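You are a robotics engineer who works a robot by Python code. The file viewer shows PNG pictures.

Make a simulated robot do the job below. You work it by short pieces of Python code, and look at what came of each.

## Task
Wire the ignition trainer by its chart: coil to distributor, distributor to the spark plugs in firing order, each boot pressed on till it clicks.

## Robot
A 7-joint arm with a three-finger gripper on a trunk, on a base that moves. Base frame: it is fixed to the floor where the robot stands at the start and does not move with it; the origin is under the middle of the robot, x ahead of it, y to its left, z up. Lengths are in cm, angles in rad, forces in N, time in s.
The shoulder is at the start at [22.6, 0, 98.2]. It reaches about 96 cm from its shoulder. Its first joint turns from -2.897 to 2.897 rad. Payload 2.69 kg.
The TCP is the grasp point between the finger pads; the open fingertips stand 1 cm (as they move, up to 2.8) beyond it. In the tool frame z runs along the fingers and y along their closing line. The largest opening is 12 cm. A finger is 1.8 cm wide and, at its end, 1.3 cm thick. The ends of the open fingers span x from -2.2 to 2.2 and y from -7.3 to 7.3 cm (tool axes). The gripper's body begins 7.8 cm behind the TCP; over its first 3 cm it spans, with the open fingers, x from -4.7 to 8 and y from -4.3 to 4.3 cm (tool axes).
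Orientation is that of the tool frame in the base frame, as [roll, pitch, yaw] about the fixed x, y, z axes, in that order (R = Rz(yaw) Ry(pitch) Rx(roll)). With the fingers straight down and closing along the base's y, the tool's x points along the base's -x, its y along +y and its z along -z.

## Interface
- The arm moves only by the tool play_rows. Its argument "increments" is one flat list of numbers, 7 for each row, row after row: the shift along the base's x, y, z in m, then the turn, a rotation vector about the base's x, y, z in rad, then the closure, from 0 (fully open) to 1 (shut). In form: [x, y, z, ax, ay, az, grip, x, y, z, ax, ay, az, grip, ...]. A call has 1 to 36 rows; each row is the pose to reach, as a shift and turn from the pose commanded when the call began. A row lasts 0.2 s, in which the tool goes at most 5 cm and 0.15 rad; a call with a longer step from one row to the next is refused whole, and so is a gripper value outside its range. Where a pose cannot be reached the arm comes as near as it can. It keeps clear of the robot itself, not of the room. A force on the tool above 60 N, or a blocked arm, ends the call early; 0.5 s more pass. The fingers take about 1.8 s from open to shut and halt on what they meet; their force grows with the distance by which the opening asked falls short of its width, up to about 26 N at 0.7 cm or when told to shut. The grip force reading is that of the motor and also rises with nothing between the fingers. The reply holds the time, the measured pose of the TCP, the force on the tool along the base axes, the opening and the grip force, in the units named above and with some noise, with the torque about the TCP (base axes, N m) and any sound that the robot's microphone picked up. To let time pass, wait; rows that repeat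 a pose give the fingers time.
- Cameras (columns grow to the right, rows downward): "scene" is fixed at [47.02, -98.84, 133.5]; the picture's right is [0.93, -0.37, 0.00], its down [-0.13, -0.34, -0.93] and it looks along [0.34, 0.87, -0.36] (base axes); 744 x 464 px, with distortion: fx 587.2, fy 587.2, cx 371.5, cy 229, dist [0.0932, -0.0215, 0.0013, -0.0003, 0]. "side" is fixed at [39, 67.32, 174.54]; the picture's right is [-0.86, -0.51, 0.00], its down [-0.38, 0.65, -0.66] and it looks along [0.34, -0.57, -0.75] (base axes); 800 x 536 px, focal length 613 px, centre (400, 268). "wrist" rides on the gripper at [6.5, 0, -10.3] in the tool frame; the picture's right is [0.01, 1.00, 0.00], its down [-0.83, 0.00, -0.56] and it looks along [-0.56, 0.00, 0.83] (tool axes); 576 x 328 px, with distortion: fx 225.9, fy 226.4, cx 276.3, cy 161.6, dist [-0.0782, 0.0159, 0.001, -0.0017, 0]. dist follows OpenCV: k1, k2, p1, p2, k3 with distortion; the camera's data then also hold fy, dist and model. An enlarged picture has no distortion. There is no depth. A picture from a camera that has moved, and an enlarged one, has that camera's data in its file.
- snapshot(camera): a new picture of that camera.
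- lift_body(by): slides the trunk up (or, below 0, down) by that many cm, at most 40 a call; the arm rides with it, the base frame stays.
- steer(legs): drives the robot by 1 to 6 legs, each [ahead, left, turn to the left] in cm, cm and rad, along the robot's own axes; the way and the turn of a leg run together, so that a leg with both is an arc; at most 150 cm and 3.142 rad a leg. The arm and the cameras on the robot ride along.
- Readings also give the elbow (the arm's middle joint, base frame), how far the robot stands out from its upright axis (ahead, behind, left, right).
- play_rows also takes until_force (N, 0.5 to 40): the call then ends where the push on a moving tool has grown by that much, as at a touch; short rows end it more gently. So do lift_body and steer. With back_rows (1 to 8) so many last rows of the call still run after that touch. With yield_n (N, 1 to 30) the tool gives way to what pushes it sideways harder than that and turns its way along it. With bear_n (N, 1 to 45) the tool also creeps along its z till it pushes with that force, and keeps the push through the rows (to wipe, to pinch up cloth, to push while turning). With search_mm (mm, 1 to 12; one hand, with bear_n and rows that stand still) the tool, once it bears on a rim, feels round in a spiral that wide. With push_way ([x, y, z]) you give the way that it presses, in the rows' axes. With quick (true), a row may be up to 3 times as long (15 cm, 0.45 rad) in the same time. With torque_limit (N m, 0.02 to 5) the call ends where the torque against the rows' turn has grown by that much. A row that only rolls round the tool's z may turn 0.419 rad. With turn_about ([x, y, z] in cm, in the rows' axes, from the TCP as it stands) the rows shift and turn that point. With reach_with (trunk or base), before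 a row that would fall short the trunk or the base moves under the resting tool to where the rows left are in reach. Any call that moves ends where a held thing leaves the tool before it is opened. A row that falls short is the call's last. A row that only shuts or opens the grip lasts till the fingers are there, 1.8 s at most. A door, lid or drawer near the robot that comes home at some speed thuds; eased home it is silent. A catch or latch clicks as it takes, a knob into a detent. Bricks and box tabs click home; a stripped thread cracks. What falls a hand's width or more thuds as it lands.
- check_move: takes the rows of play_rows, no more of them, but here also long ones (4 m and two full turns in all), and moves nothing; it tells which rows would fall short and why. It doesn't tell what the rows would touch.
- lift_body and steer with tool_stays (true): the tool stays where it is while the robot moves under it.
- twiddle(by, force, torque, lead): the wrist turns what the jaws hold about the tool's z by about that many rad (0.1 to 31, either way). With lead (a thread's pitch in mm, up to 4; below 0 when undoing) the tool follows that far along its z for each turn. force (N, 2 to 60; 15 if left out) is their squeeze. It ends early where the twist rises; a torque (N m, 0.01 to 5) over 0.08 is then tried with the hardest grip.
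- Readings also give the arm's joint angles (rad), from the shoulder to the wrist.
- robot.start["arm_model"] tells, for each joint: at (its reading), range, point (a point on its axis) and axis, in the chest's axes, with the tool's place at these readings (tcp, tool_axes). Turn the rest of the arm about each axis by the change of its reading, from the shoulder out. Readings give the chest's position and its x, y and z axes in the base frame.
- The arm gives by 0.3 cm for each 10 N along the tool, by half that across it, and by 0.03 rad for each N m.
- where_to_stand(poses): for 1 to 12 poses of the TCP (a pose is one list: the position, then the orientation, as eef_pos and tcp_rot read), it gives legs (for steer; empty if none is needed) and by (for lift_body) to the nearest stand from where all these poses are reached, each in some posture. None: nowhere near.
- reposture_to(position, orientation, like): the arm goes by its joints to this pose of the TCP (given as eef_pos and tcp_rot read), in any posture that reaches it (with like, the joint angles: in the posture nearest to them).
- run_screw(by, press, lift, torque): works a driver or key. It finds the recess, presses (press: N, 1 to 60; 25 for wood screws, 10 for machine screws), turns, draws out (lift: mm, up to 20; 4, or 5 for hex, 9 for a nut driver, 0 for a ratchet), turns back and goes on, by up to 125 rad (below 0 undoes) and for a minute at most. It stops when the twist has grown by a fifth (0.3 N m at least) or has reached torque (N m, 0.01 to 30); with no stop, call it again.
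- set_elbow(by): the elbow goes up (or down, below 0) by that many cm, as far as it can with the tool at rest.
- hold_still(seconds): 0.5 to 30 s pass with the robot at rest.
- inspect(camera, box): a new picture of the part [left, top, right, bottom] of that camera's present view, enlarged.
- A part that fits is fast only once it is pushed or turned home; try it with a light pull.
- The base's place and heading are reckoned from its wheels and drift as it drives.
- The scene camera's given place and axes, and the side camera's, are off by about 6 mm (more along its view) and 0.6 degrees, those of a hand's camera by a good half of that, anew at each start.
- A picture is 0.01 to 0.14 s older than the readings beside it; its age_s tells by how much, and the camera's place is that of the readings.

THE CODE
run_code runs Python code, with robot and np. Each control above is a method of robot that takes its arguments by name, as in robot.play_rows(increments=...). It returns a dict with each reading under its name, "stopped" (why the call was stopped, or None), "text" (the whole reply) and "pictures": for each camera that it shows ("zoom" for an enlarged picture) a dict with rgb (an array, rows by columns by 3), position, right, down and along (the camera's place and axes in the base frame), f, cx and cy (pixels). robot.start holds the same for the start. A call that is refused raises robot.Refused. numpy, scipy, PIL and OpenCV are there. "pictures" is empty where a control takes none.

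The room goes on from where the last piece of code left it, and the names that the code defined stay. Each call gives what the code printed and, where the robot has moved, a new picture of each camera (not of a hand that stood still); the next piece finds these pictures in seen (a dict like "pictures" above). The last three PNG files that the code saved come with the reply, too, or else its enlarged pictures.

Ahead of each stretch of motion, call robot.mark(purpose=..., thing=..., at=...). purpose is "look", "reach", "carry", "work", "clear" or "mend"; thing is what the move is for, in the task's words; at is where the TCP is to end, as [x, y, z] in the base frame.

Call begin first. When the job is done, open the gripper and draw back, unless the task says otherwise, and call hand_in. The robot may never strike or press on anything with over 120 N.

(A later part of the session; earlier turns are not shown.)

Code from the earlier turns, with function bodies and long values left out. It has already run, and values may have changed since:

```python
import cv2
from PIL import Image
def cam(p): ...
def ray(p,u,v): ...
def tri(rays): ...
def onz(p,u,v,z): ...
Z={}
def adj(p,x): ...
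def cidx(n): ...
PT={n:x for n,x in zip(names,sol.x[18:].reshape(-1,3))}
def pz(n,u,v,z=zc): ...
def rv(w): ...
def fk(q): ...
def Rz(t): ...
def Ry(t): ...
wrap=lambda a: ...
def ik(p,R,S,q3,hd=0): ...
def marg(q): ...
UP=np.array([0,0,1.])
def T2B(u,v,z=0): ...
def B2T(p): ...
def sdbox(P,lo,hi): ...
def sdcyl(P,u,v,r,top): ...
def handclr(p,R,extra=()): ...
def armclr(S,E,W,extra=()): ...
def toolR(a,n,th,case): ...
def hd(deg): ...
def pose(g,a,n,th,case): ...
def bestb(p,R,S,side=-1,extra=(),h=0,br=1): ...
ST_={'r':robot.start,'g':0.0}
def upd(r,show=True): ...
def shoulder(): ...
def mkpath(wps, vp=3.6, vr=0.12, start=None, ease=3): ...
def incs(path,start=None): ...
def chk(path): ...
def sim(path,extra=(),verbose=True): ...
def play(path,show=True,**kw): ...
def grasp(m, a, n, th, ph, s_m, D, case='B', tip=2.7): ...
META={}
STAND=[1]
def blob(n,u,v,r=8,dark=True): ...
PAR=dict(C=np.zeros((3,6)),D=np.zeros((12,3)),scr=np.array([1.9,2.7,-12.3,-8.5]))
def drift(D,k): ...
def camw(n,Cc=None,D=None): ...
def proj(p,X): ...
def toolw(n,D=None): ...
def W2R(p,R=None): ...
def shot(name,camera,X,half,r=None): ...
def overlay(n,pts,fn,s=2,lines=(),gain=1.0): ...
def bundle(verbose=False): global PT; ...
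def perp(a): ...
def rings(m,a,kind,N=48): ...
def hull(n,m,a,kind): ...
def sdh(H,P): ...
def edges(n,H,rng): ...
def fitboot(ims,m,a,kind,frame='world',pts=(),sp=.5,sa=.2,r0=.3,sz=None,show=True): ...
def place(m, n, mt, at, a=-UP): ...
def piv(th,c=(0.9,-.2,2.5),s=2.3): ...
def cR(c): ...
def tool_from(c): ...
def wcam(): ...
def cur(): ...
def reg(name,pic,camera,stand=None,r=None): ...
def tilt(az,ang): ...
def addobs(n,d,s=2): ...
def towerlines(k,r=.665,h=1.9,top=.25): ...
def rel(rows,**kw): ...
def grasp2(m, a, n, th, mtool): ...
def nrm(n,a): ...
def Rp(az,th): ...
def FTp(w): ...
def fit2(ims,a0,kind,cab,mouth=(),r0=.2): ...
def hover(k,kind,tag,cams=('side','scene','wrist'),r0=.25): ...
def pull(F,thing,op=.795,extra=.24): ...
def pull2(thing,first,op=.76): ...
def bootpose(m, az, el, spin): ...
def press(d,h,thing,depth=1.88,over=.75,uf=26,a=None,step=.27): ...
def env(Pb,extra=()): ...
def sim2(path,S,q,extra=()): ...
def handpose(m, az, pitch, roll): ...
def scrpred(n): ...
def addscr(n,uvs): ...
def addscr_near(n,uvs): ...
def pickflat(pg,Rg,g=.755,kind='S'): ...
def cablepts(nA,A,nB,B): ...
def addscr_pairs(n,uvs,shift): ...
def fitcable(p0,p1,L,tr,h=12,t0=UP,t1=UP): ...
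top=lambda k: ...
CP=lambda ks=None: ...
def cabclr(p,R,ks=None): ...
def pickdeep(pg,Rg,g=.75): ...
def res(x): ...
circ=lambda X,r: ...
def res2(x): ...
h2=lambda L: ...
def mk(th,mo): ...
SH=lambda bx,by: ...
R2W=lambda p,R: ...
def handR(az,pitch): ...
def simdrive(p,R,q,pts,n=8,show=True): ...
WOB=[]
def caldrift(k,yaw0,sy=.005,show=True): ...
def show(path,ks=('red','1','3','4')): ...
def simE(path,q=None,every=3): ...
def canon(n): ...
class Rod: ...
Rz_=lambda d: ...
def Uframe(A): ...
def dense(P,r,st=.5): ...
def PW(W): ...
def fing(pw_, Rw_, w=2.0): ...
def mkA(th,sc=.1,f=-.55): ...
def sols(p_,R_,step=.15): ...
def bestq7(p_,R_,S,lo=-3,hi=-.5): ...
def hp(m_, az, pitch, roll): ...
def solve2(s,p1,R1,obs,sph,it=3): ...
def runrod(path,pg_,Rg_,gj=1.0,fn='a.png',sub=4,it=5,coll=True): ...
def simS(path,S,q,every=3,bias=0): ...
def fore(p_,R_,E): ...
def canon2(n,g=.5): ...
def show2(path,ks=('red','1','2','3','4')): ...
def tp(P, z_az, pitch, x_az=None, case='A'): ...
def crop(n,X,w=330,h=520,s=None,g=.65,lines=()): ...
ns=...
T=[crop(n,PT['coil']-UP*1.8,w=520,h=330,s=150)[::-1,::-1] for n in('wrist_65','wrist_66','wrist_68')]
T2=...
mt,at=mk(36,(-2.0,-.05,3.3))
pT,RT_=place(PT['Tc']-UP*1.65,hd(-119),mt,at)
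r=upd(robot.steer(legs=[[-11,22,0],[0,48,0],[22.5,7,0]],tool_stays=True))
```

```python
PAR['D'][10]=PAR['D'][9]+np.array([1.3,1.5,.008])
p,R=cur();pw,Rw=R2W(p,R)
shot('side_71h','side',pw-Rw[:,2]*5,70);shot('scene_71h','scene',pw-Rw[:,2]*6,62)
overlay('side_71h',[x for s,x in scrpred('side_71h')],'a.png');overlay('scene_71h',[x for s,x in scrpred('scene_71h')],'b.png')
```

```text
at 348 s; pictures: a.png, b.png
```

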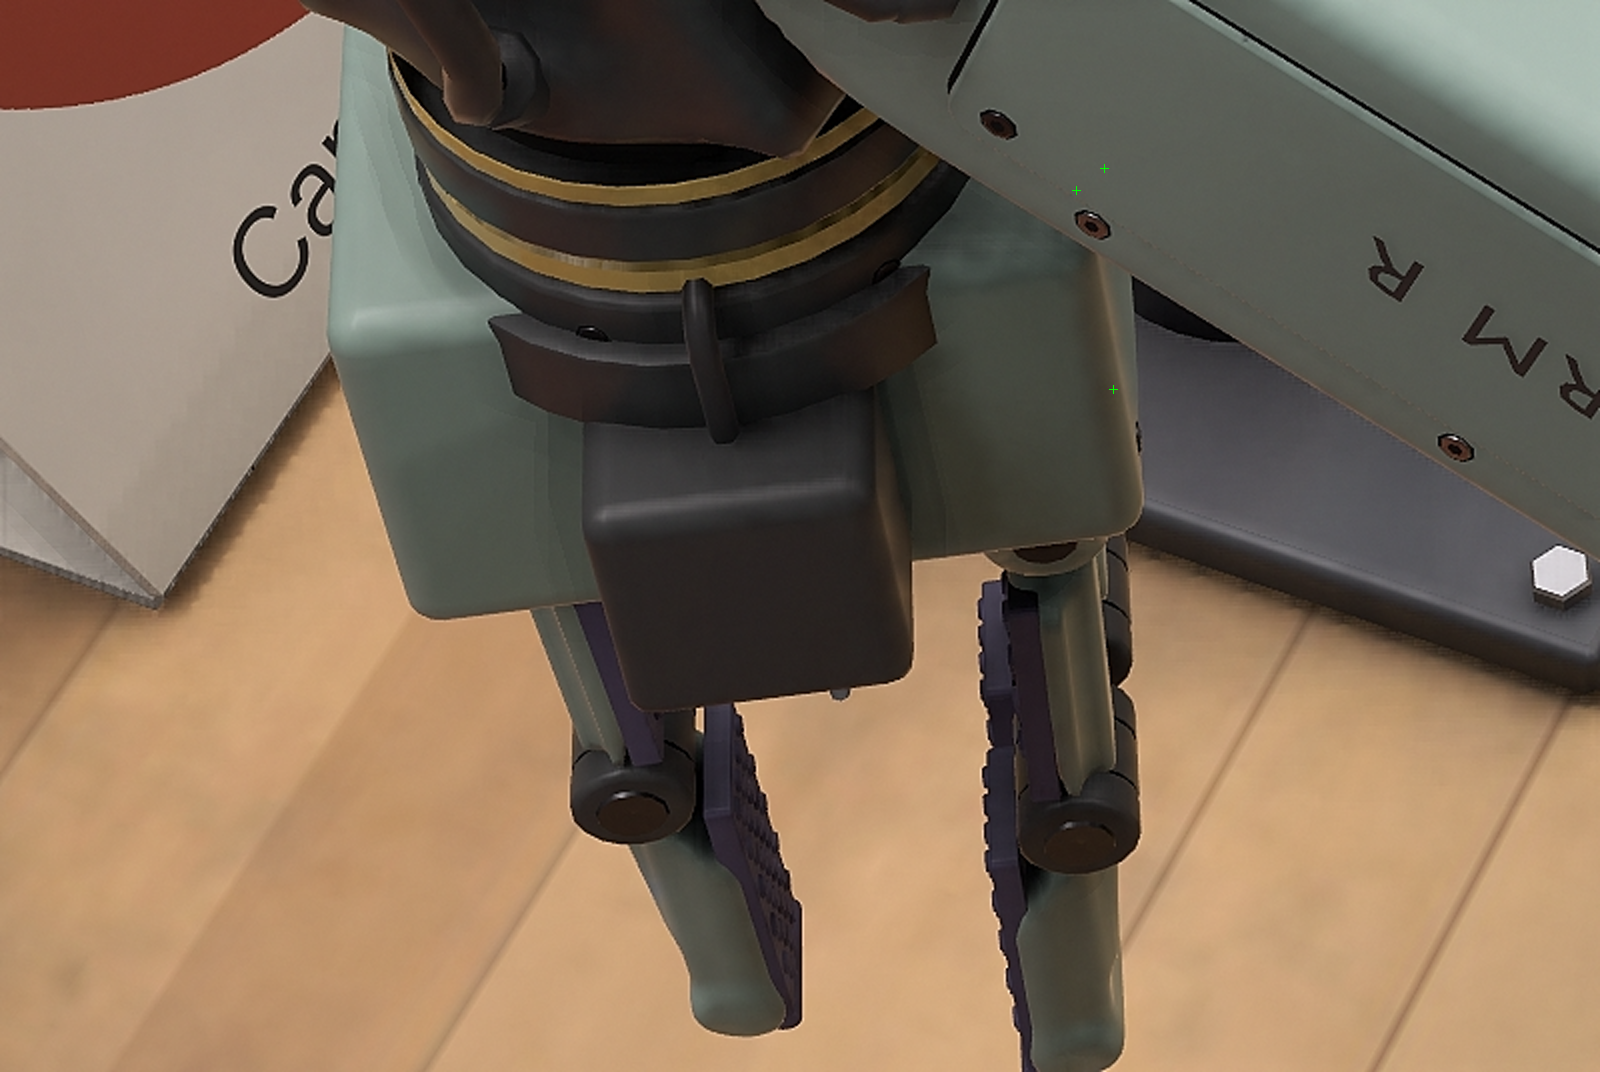

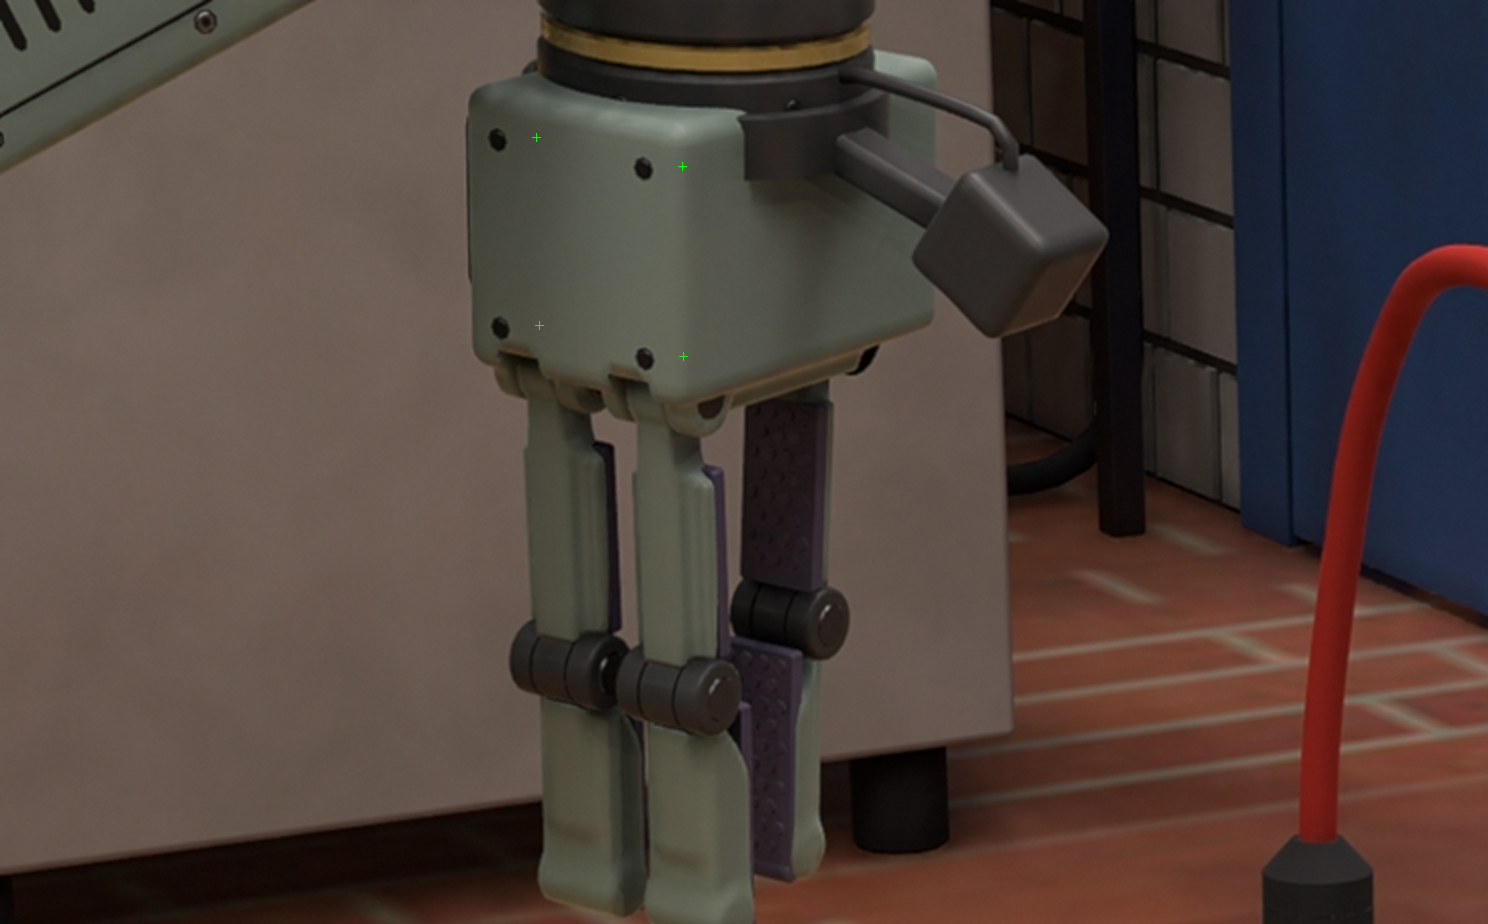

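```python
addscr_pairs('scene_71h',h2([(498,139),(643,168),(500,327),(644,358)]),(-19.3,1))
addscr_pairs('side_71h',h2([(1138,437)]),(12.5,24))
caldrift(10,.028,.004)
mt,at=mk(36,(-1.98,-.05,3.27))
pT,RT_=place(PT['Tc']-UP*1.65,hd(-119),mt,at);g0=.765
Wi=[(*tp((0,26,102),-85,70,None,'B'),g0),(*tp((5,19,106),-103,50,None,'B'),g0),(*tp((6.6,11.5,104),-116,38,None,'B'),g0),(pT-RT_[:,2]*5.0,RT_,g0)]
path=mkpath(Wi,vp=3,vr=.11);q=simS(path+[(pT,RT_,g0)],shoulder()[0],np.array(ST_['r']['joint angles']),3);show2(path+[(pT,RT_,g0)],('red','2','3'));print(chk(path+[(pT,RT_,g0)]))
pw_,Rw_=R2W(pT,RT_);print(fing(pw_,Rw_,2.8))
```

```text
[2.04956725 3.03769971 0.02786825] [-0.2 -0.5  0.  -0.6  0.  -0.5  0.1 -0.6  0.3 -0.2 -0. ]
[[  1.93   1.67  -1.11   1.99  -1.22   1.96   1.04   0.05  44.36  32.94 107.51  14.6 ]
 [  1.97   1.8   -1.14   2.03  -1.27   1.81   1.21   0.2   43.53  34.18 111.97  18.1 ]
 [  1.93   1.91  -1.16   2.04  -1.42   1.73   1.46   0.26  45.22  34.91 115.69  20.2 ]
 [  1.79   2.04  -1.26   1.93  -1.61   1.75   1.67   0.13  50.41  35.56 119.59  21.3 ]
 [  1.58   2.06  -1.46   1.75  -1.85   1.84   1.82   0.11  57.11  35.32 119.7   13.3 ]
 [  1.47   2.    -1.66   1.56  -2.02   1.82   1.86   0.16  60.81  34.58 117.33   7.7 ]
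 [  1.5    1.94  -1.74   1.5   -2.09   1.72   1.84   0.22  59.77  33.44 114.95   7.8 ]
 [  1.5    1.94  -1.74   1.5   -2.09   1.72   1.84   0.22  59.77  33.44 114.95   7.8 ]]
  min margin 0.05 min clr 7.4
8.6r/11co 8.9r/11co 9.3r/12co 9.8r/13co 10.2r/13co 10.6r/13co 10.1r/13co 8.8r/12co 7.4r/12co 5.9r/12co 4.6r/12co 3.3r/11co 2.3r/10co 2.3r/8co 3.1r/6co 2.2r/4co 2.0r/3co 2.0r/3co 1.33/2co
['every row is in reach']
[0.4, 0.5, 3.8]
at 348 s; pictures: scene, wrist, side
```

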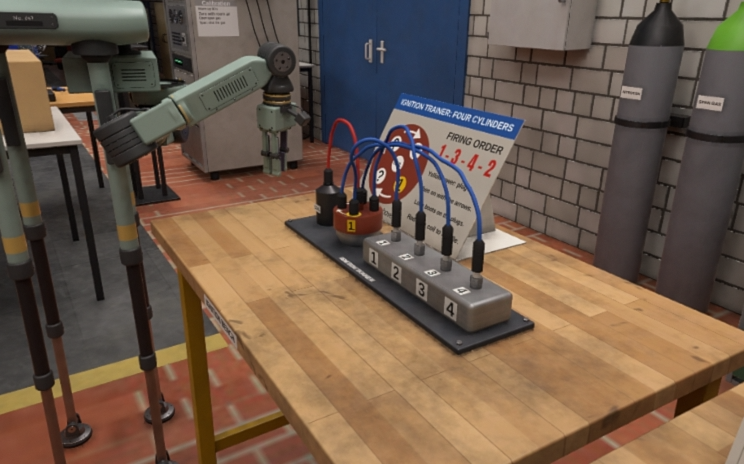

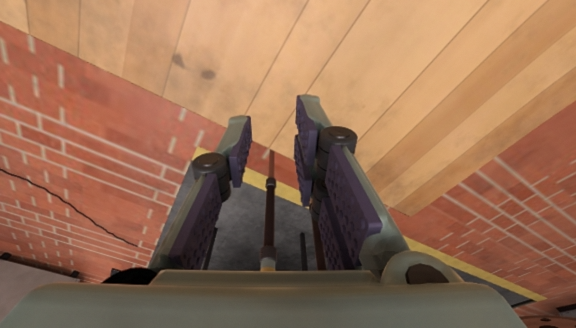

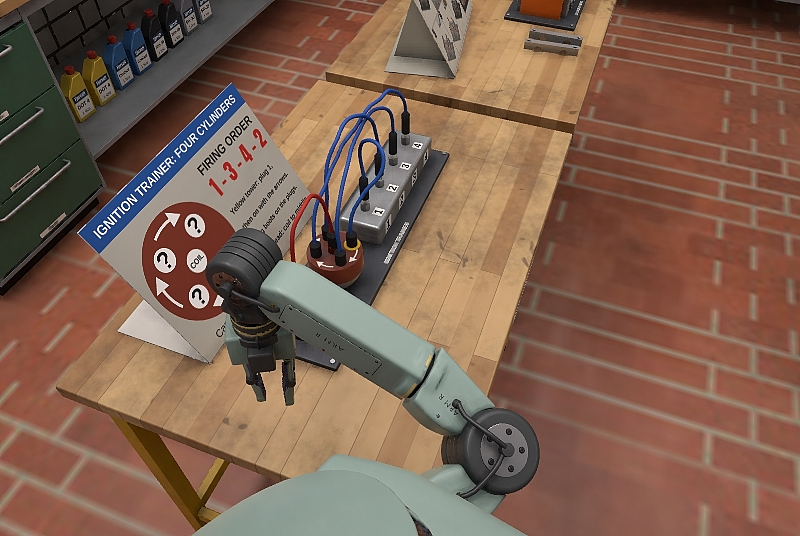

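```python
robot.mark(purpose='mend',thing='grip the short boot of the plug 4 lead on the third tower',at=[float(x) for x in pT])
r=play(path)
shot('wrist_72','wrist',PT['Tc']-UP*.5,85);p,R=cur();pw,Rw=R2W(p,R);shot('side_72h','side',pw-Rw[:,2]*2,75)
L=rings(PT['Tc']-UP*1.68,-UP,'S')
for k in('Td','Tm','Tb'):L+=rings(PT[k]-UP*1.87,-UP,'S')
overlay('wrist_72',[],'a.png',lines=L,gain=1.5);overlay('side_72h',[x for s,x in scrpred('side_72h')],'b.png',lines=L)
```

```text
{'clock': 352.4, 'stopped': None, 'eef_pos': [89.88, 12.87, 100.7], 'tcp_rot': [3.14, -0.939, -1.938], 'ft_force': [-0.6, 0.3, 0.9], 'moment': [0.03, -0.02, 0.03], 'width': 2.76, 'finger_force': 0.0, 'joint angles': [1.478, 1.92, -1.623, 1.541, -2.115, 1.85, 1.834], 'elbow': [60.55, 33.17, 114.7]}
  >> ["joints allow a turn about the tool's z of: [1.222, -0.524]"]
at 352 s; pictures: scene, wrist, side, a.png, b.png
```

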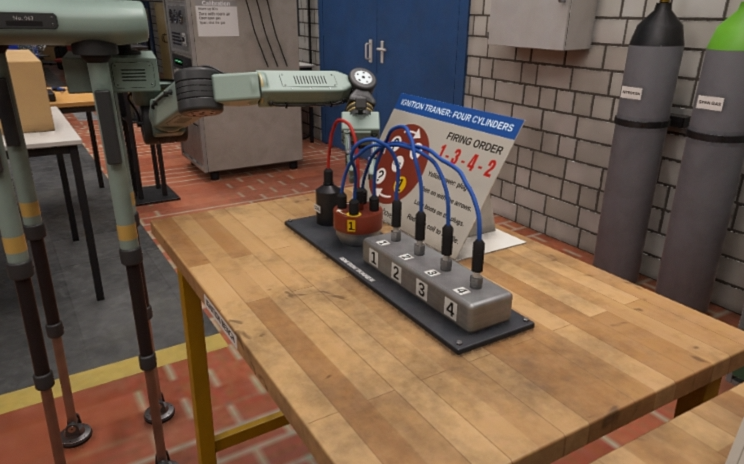

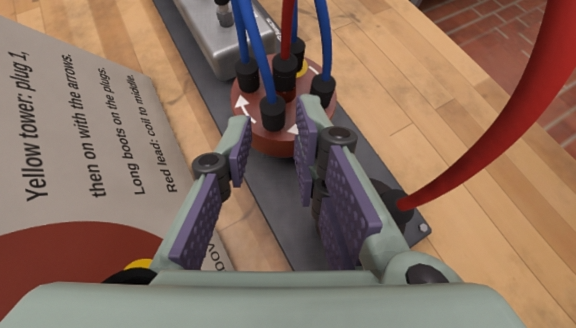

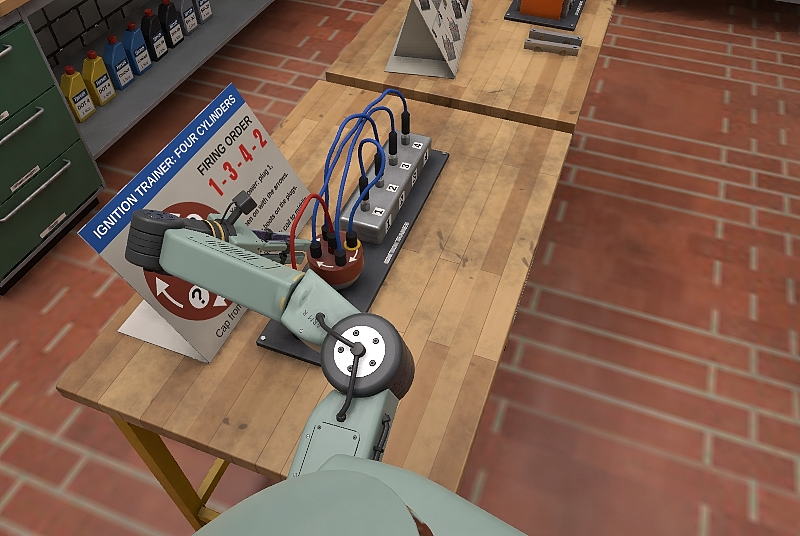

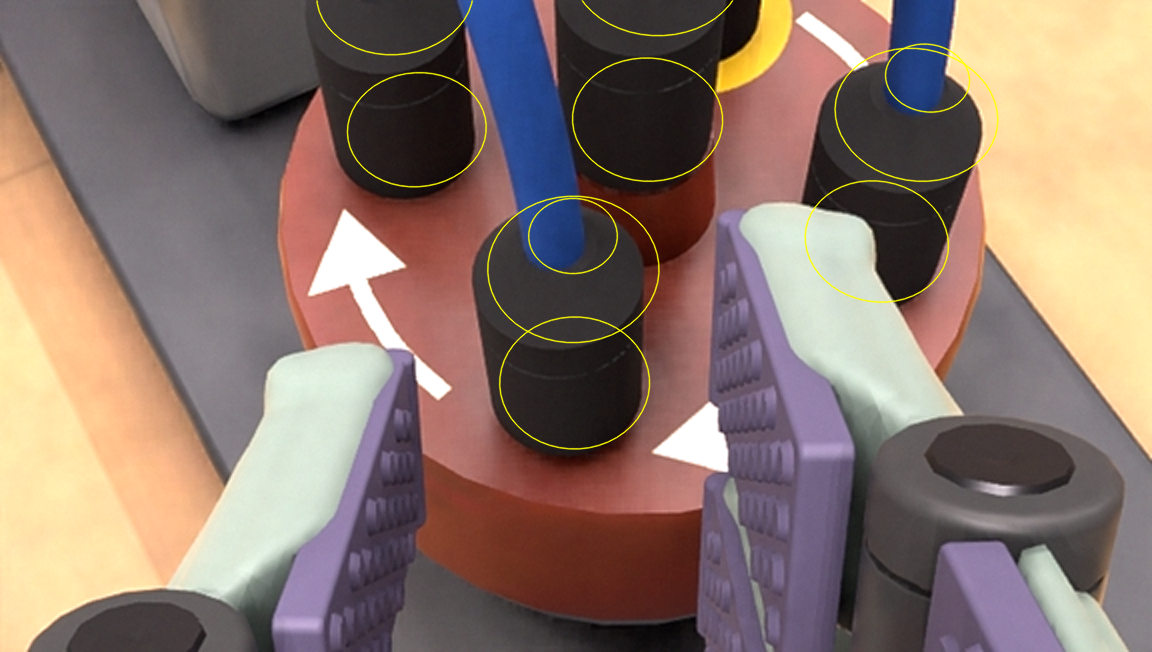

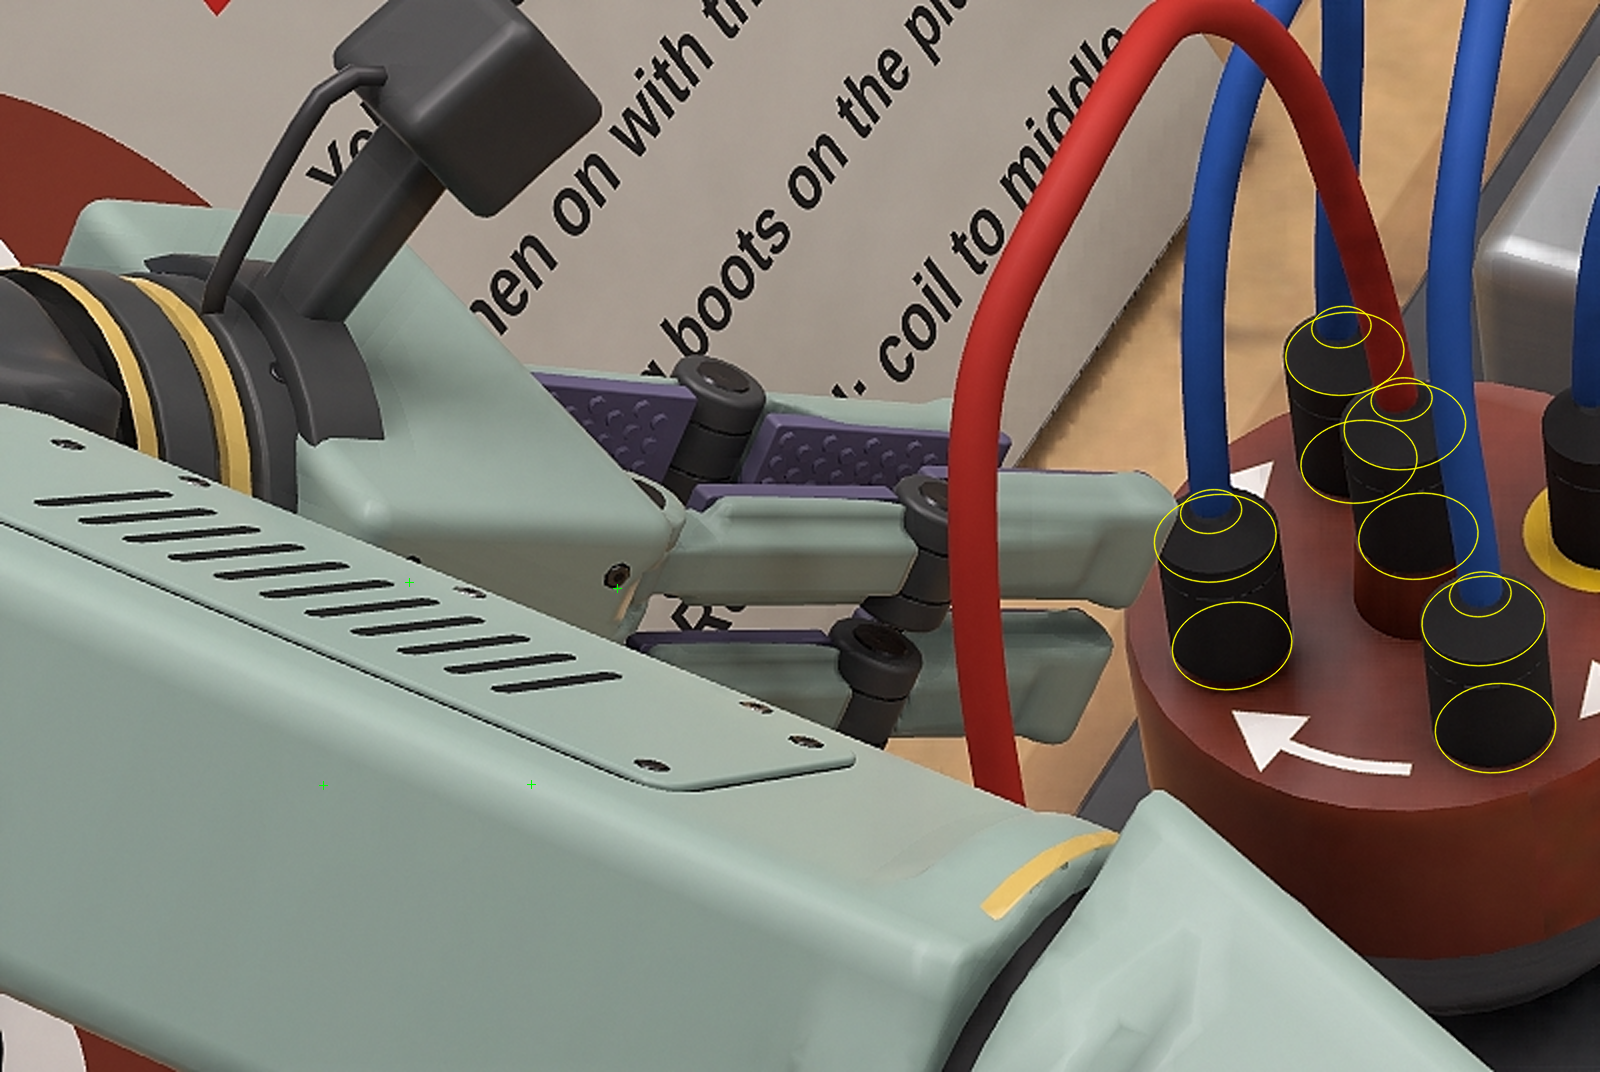

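```python
c=camw('wrist_72')
for X,sh in((PT['Tc']+UP*.9,(-15,7)),(PT['Tc']-UP*1.68,(-11,6)),(PT['Td']-UP*1.87,(-14,9)),(PT['Tb']+UP*.7,(-18,10))):WOB.append(('wrist_72',X,proj(c,X)+np.array(sh)/2))
caldrift(10,.028,.004)
mt[1]=-.09
pT,RT_=place(PT['Tc']-UP*1.66,hd(-119),mt,at)
robot.mark(purpose='mend',thing='grip the short boot of the plug 4 lead on the third tower',at=[float(x) for x in pT])
r=pickdeep(pT,RT_,g=.775)
shot('wrist_73','wrist',PT['Tc']-UP*.3,75);pw,Rw=toolw('wrist_73')
overlay('wrist_73',[],'a.png',lines=rings(pw+Rw@mt,Rw@at,'S'),gain=1.6)
print(pw+Rw@mt-PT['Tc'],Rw@at)
```

```text
[1.80803575 2.99256016 0.02173598] [ 0.2  0.4 -0.3  0.5  0.2 -0.3  1.  -0.8 -0.6 -0.5 -0.5 -0.6 -0.4 -0.5 -0.4 -0.6  0.5  0.1 -1.6]
{'clock': 353.9, 'stopped': None, 'eef_pos': [88.42, 9.3, 98.01], 'tcp_rot': [3.139, -0.946, -1.935], 'ft_force': [0.3, -0.8, 0.4], 'moment': [-0.03, 0.0, -0.04], 'width': 2.76, 'finger_force': 0.1, 'joint angles': [1.51, 1.881, -1.669, 1.506, -2.166, 1.772, 1.808], 'elbow': [59.64, 32.94, 113.3]}
  >> ["joints allow a turn about the tool's z of: [1.396, -0.873]"]
err [-0.17 -0.09  0.02]
{'clock': 355.4, 'stopped': None, 'eef_pos': [88.56, 9.27, 97.99], 'tcp_rot': [-3.141, -0.949, -1.934], 'ft_force': [0.5, -0.4, 0.0], 'moment': [0.02, -0.05, 0.06], 'width': 2.04, 'finger_force': 25.6, 'joint angles': [1.506, 1.88, -1.67, 1.504, -2.168, 1.77, 1.81], 'elbow': [59.68, 32.78, 113.07]}
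  >> ['mean force: [0.6, -0.73, -0.04]', "joints allow a turn about the tool's z of: [1.396, -0.873]"]
[ 0.19115293  0.07924285 -1.57272901] [-0.00328334 -0.00535388 -0.99998028]
at 355 s; pictures: scene, wrist, side, a.png
```

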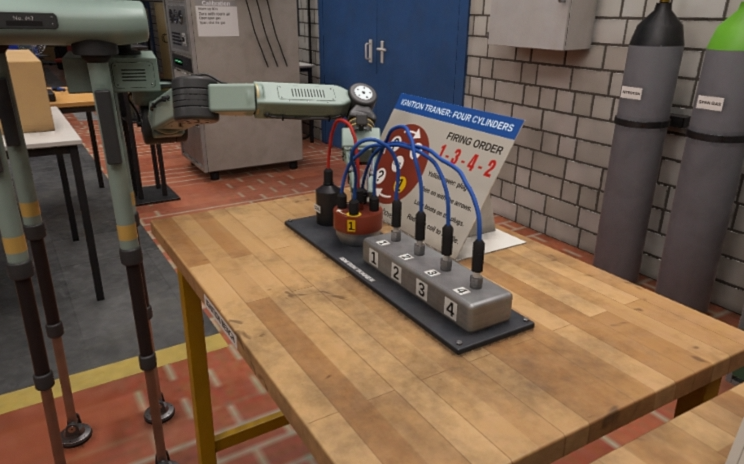

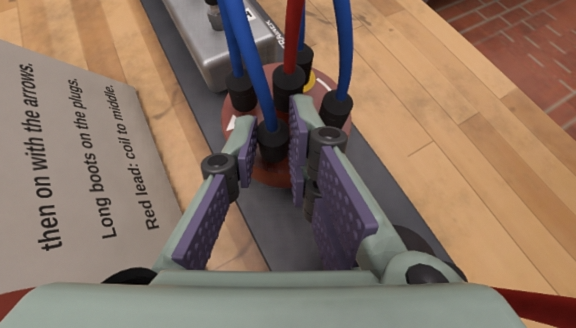

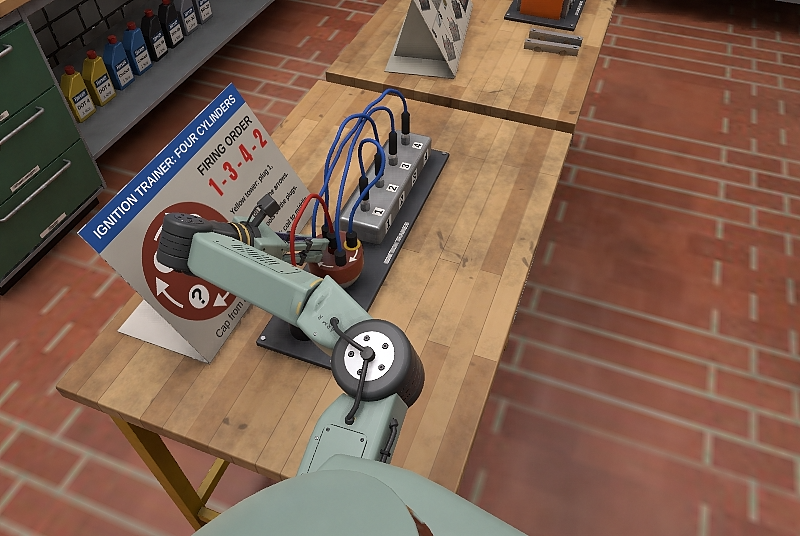

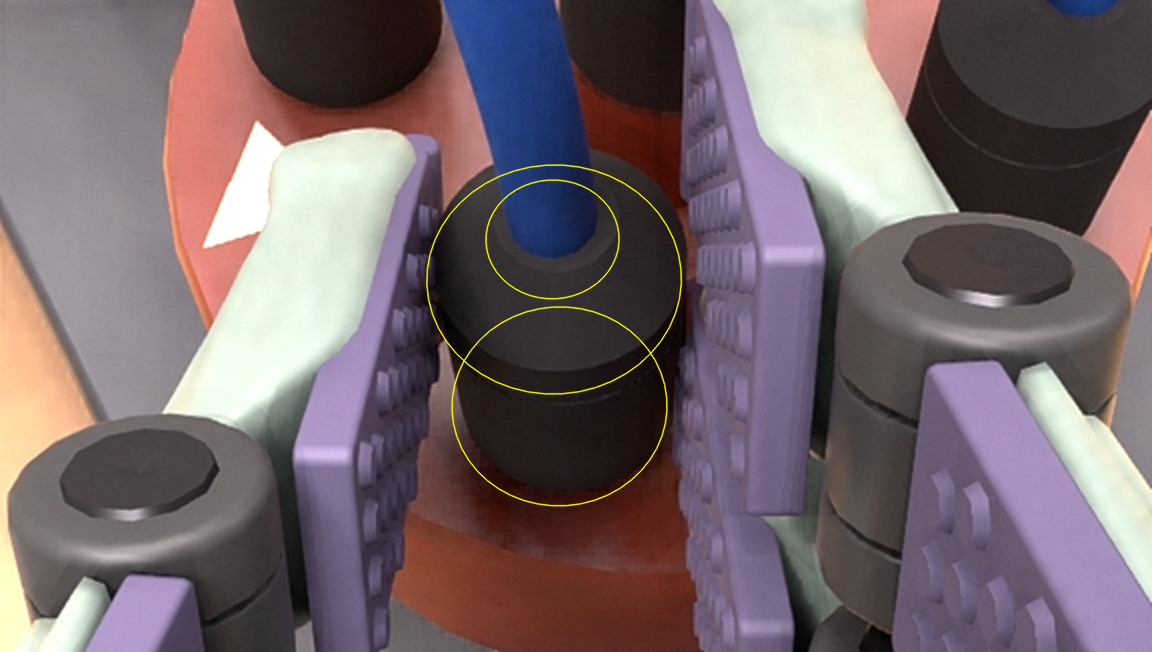

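```python
p,R=cur();z0=ST_['r']['eef_pos'];print(p,z0)
robot.mark(purpose='mend',thing='light pull on the short boot of the plug 4 lead, lifting it clear if it is loose',at=[float(x) for x in p+UP*2.1])
r=rel([((0,0,k),1) for k in(.2,.45,.75,1.1,1.5,1.85,2.1,2.1)],until_force=9)
print('rose',r['eef_pos'][2]-z0[2])
for c_,h_ in(('scene',62),('wrist',75)):shot(c_+'_74',c_,PT['Tc']+UP*.5,h_)
overlay('wrist_74',[],'a.png',lines=towerlines('Tc',.69),gain=1.6);overlay('scene_74',[],'b.png',gain=1.3)
```

```text
[88.68215561  9.32867675 97.9151717 ] [88.56, 9.27, 97.99]
{'clock': 356.7, 'stopped': "stopped in row 4: the force on the tool changed by as much as was asked; the commanded pose now lies on the row's line, as far along as the tool got", 'eef_pos': [88.53, 9.26, 98.04], 'tcp_rot': [-3.138, -0.944, -1.935], 'ft_force': [3.1, 0.2, 0.4], 'moment': [0.05, -0.1, 0.0], 'width': 2.04, 'finger_force': 26.1, 'joint angles': [1.51, 1.88, -1.663, 1.506, -2.164, 1.766, 1.806], 'elbow': [59.62, 32.65, 113.32]}
  >> ["joints allow a turn about the tool's z of: [1.396, -0.873]", "stopped in row 4: the force on the tool changed by as much as was asked; the commanded pose now lies on the row's line, as far along as the tool got"]
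rose 0.05000000000001137
at 357 s; pictures: scene, wrist, side, a.png, b.png
```

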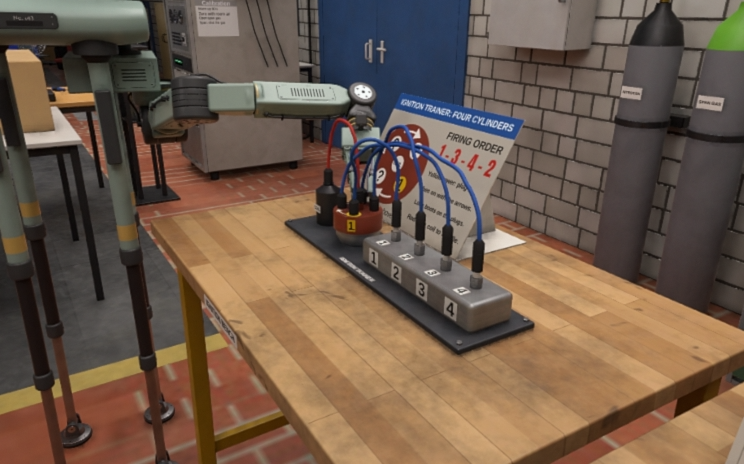

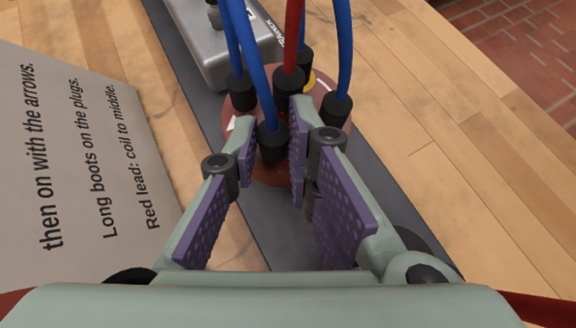

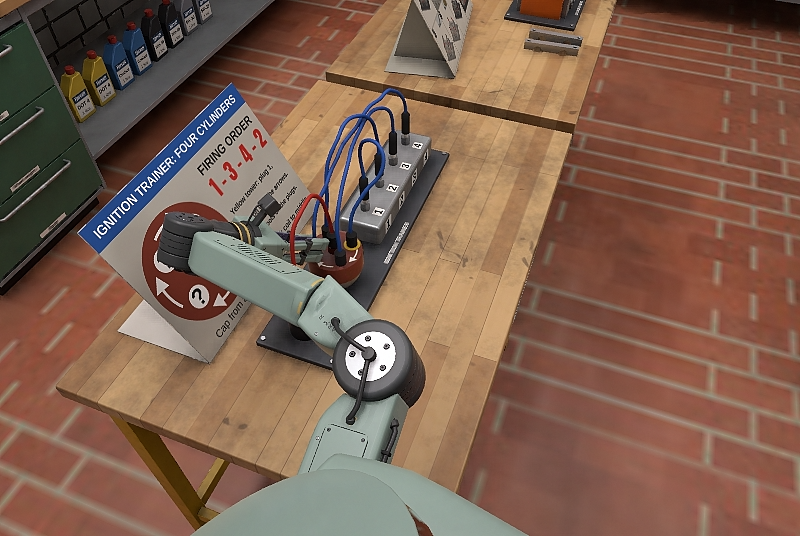

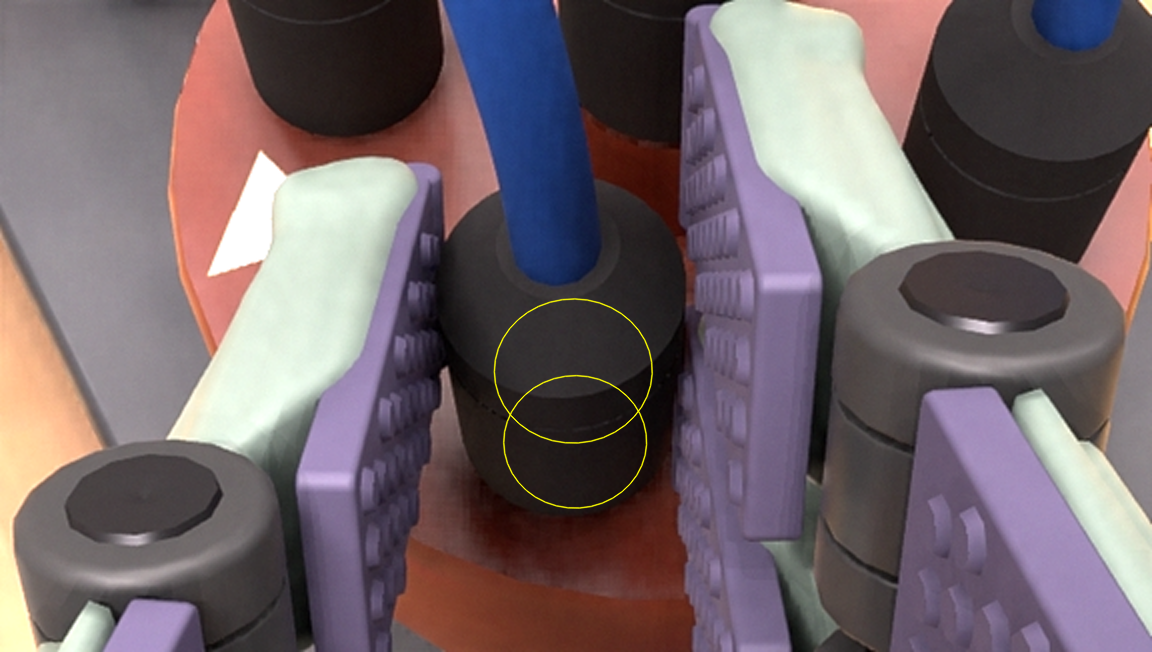

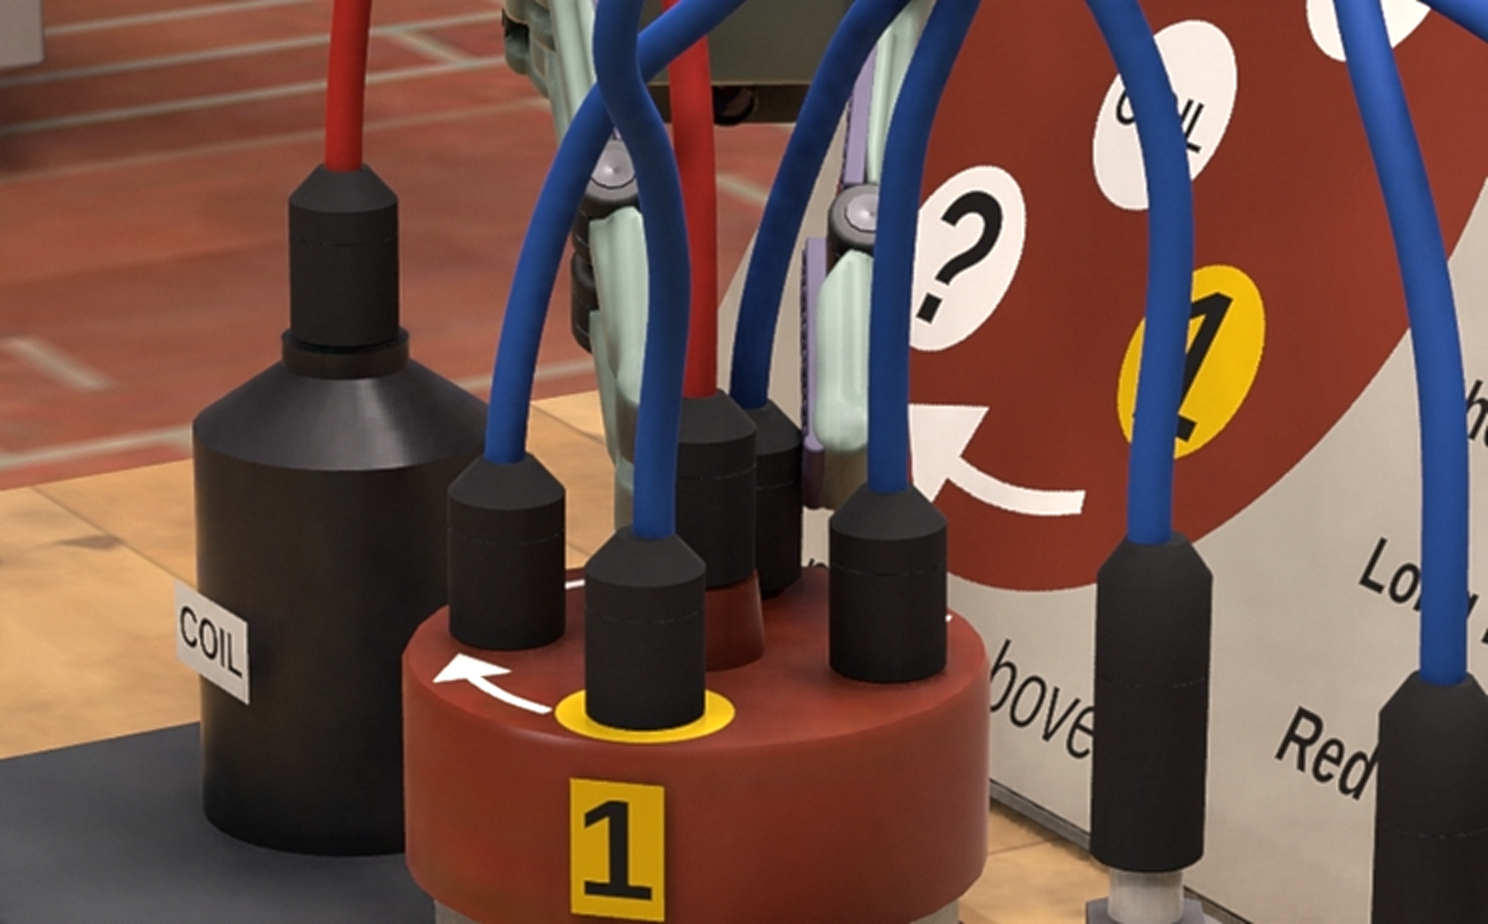

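```python
p,R=cur();z0=ST_['r']['eef_pos'];print(p,z0)
robot.mark(purpose='work',thing='press the short boot of the plug 4 lead fully home',at=[float(x) for x in p-UP*.25])
d=np.array([.1,0,0])
r=rel([(d+[0,0,-k],1) for k in(.15,.35,.55,.75,.95,1.15,1.3,1.3,1.3)],until_force=26)
print('sank',z0[2]-r['eef_pos'][2],'snap' in r['text'])
for c_,h_ in(('scene',62),('wrist',75)):shot(c_+'_75',c_,PT['Tc']+UP*.5,h_)
T=[crop(n,PT['Tc']-UP*.3+np.array([.6,0,0]),w=380,h=620,s=125) for n in('scene_49','scene_70d','scene_74','scene_75')]
Image.fromarray(np.concatenate(T,1)).save('a.png');overlay('wrist_75',[],'b.png',gain=1.6)
```

```text
[88.62301095  9.25724808 98.04534262] [88.53, 9.26, 98.04]
{'clock': 358.6, 'stopped': None, 'eef_pos': [88.7, 9.24, 97.77], 'tcp_rot': [-3.132, -0.963, -1.947], 'ft_force': [-0.9, 1.6, 17.9], 'moment': [-0.27, 0.13, -0.03], 'width': 2.04, 'finger_force': 25.9, 'joint angles': [1.501, 1.873, -1.679, 1.51, -2.185, 1.77, 1.824], 'elbow': [59.78, 32.7, 112.93]}
  >> ['mean force: [-1.05, 1.64, 17.38]', "joints allow a turn about the tool's z of: [1.396, -1.047]"]
sank 0.27000000000001023 False
at 359 s; pictures: scene, wrist, side, a.png, b.png
```

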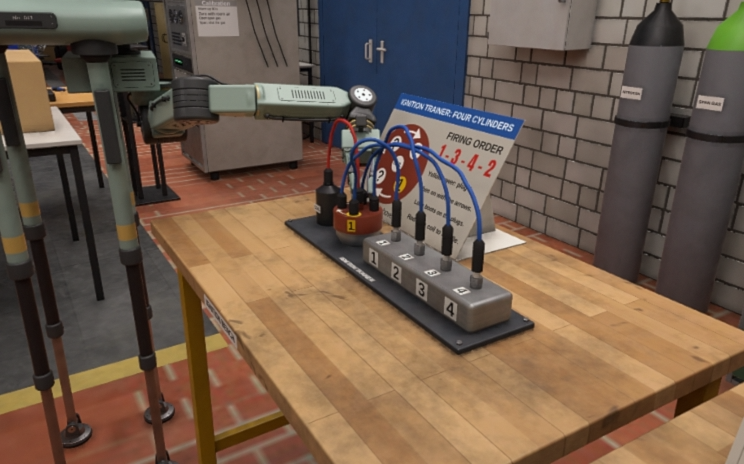

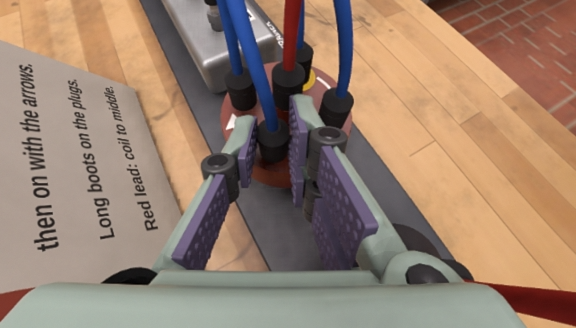

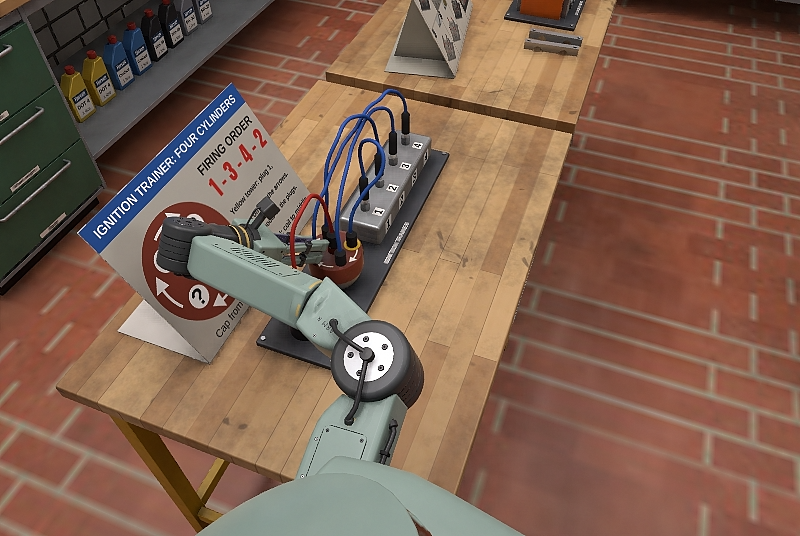

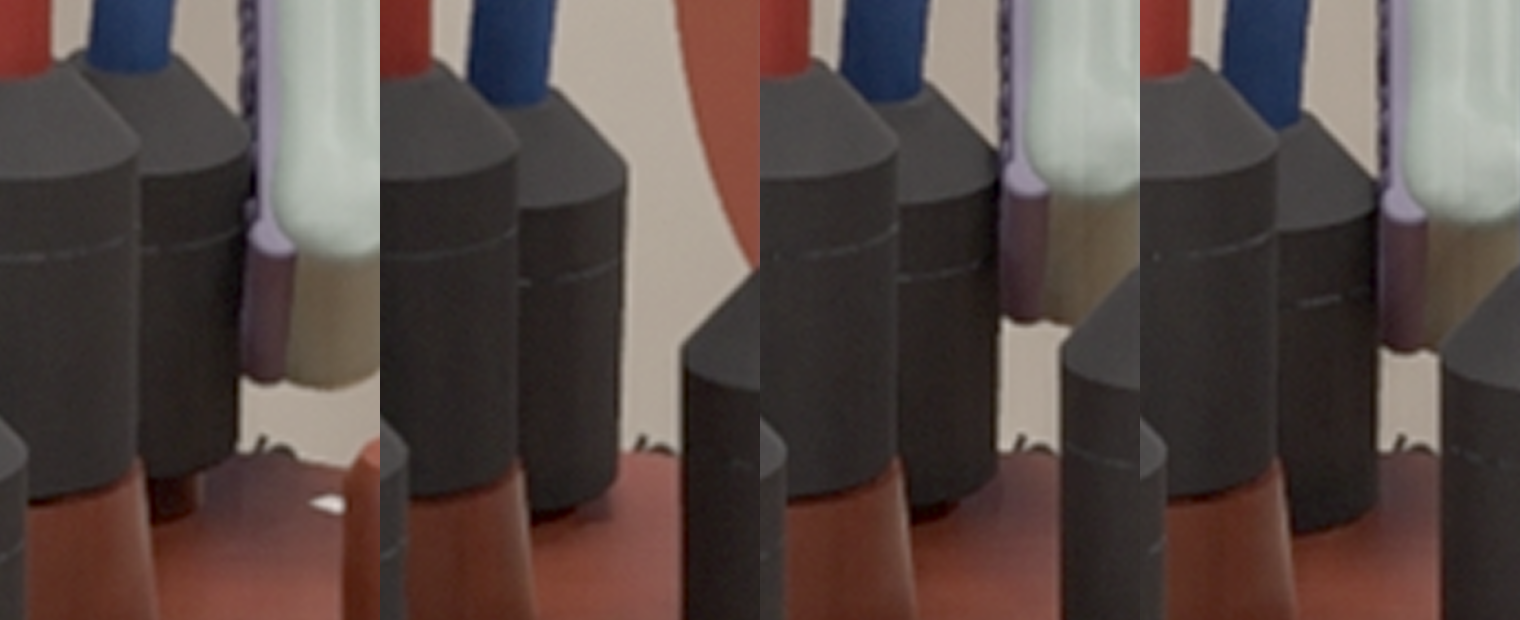

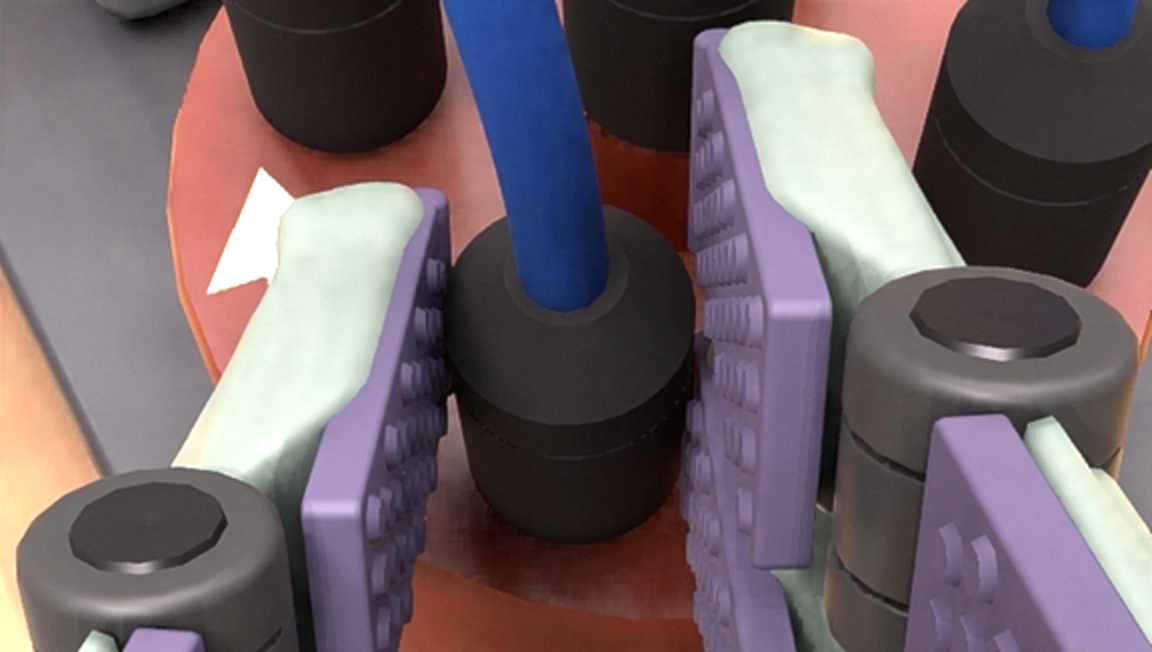

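```python
import inspect as _i
print(PT)
print(cur())
```

```text
{'coil': array([85.55098264, 20.87075756, 98.21842371]), 'T1': array([85.69681993,  5.35035222, 95.97753328]), 'Tb': array([84.9030934 , 10.07039207, 95.97969571]), 'Tc': array([89.66696351, 10.87632099, 95.97305504]), 'Td': array([90.40243476,  6.11230335, 95.98359098]), 'Tm': array([87.65509516,  8.10691328, 97.37458829]), 'P1': array([89.94285791, -5.67216065, 98.06165318]), 'P2': array([ 91.16224244, -13.09236108,  98.06054869]), 'P3': array([ 92.37251952, -20.49123777,  98.05917968]), 'P4': array([ 93.59340072, -27.90802449,  98.06439674]), 'boltNear4': array([ 87.18028144, -34.4546516 ,  87.60590527]), 'L1Lc': array([61.66456734, 36.40220278, 86.9606037 ]), 'L2Sm': array([57.11710432, 31.29462485, 86.9620213 ]), 'L2Sc': array([57.63925104, 28.09512165, 86.99834818]), 'L2Lc': array([ 64.59886726, -15.14879058,  87.00268751]), 'L3Lc': array([67.21033336, -9.35741552, 86.9784136 ]), 'L4Sc': array([70.52768581,  3.00693615, 87.00757034]), 'L4Lc': array([ 81.92097456, -45.42399101,  86.96435962]), 'L3Sc': array([ 72.3215361 , -40.54715382,  87.0858286 ]), 'R1c': array([105.47486408, -13.46998263,  87.02218109]), 'R2c': array([108.03472951, -43.13781983,  87.03306763]), 'chartTL': array([110.42948976,  37.2275701 , 112.42237886]), 'chartTR': array([117.26544757,  -4.18166127, 112.42072653]), 'chartBR': array([102.70310847,  -6.48000888,  86.17986886]), 'L1Lm': array([56.51879573, 35.49343031, 86.69000266]), 'R2m': array([108.36050397, -46.3793923 ,  87.01381915]), 'L2Lm2': array([ 62.29048038, -19.87539149,  86.68625062]), 'L2Lc2': array([ 64.79143126, -16.37556916,  89.70038288])}
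(array([88.61874972,  9.35183002, 97.61126204]), array([[-0.21080535, -0.93277901, -0.29237719],
       [-0.53096655,  0.36039138, -0.76693714],
       [ 0.82075309, -0.00643195, -0.57124688]]))
at 359 s; pictures: none, as the robot has not moved
```

```python
p,R=cur()
robot.mark(purpose='clear',thing='boot on the distributor tower (plug 4 lead)',at=[float(x) for x in p+UP*.1])
r=rel([((0,0,.6),1),((0,0,.92),1),((0,0,.92),.78),((0,0,.92),.78)])
shot('scene_76','scene',PT['Tc']+UP*.5,62)
from PIL import Image
ims=[crop(n,PT['Tc']-UP*.3+np.array([.6,0,0]),w=380,h=620,s=125) for n in('scene_74','scene_75','scene_76')]
Image.fromarray(np.hstack(ims)).save('/tmp/c76.png')
```

```text
{'clock': 359.7, 'stopped': None, 'eef_pos': [88.69, 9.19, 97.71], 'tcp_rot': [-3.141, -0.942, -1.94], 'ft_force': [0.0, -0.3, 0.2], 'moment': [0.02, -0.01, -0.03], 'width': 2.63, 'finger_force': 0.1, 'joint angles': [1.503, 1.874, -1.67, 1.499, -2.168, 1.768, 1.812], 'elbow': [59.75, 32.6, 112.93]}
  >> ['mean force: [0.51, 0.14, -0.18]', "joints allow a turn about the tool's z of: [1.396, -0.873]"]
at 360 s; pictures: scene, wrist, side, c76.png
```

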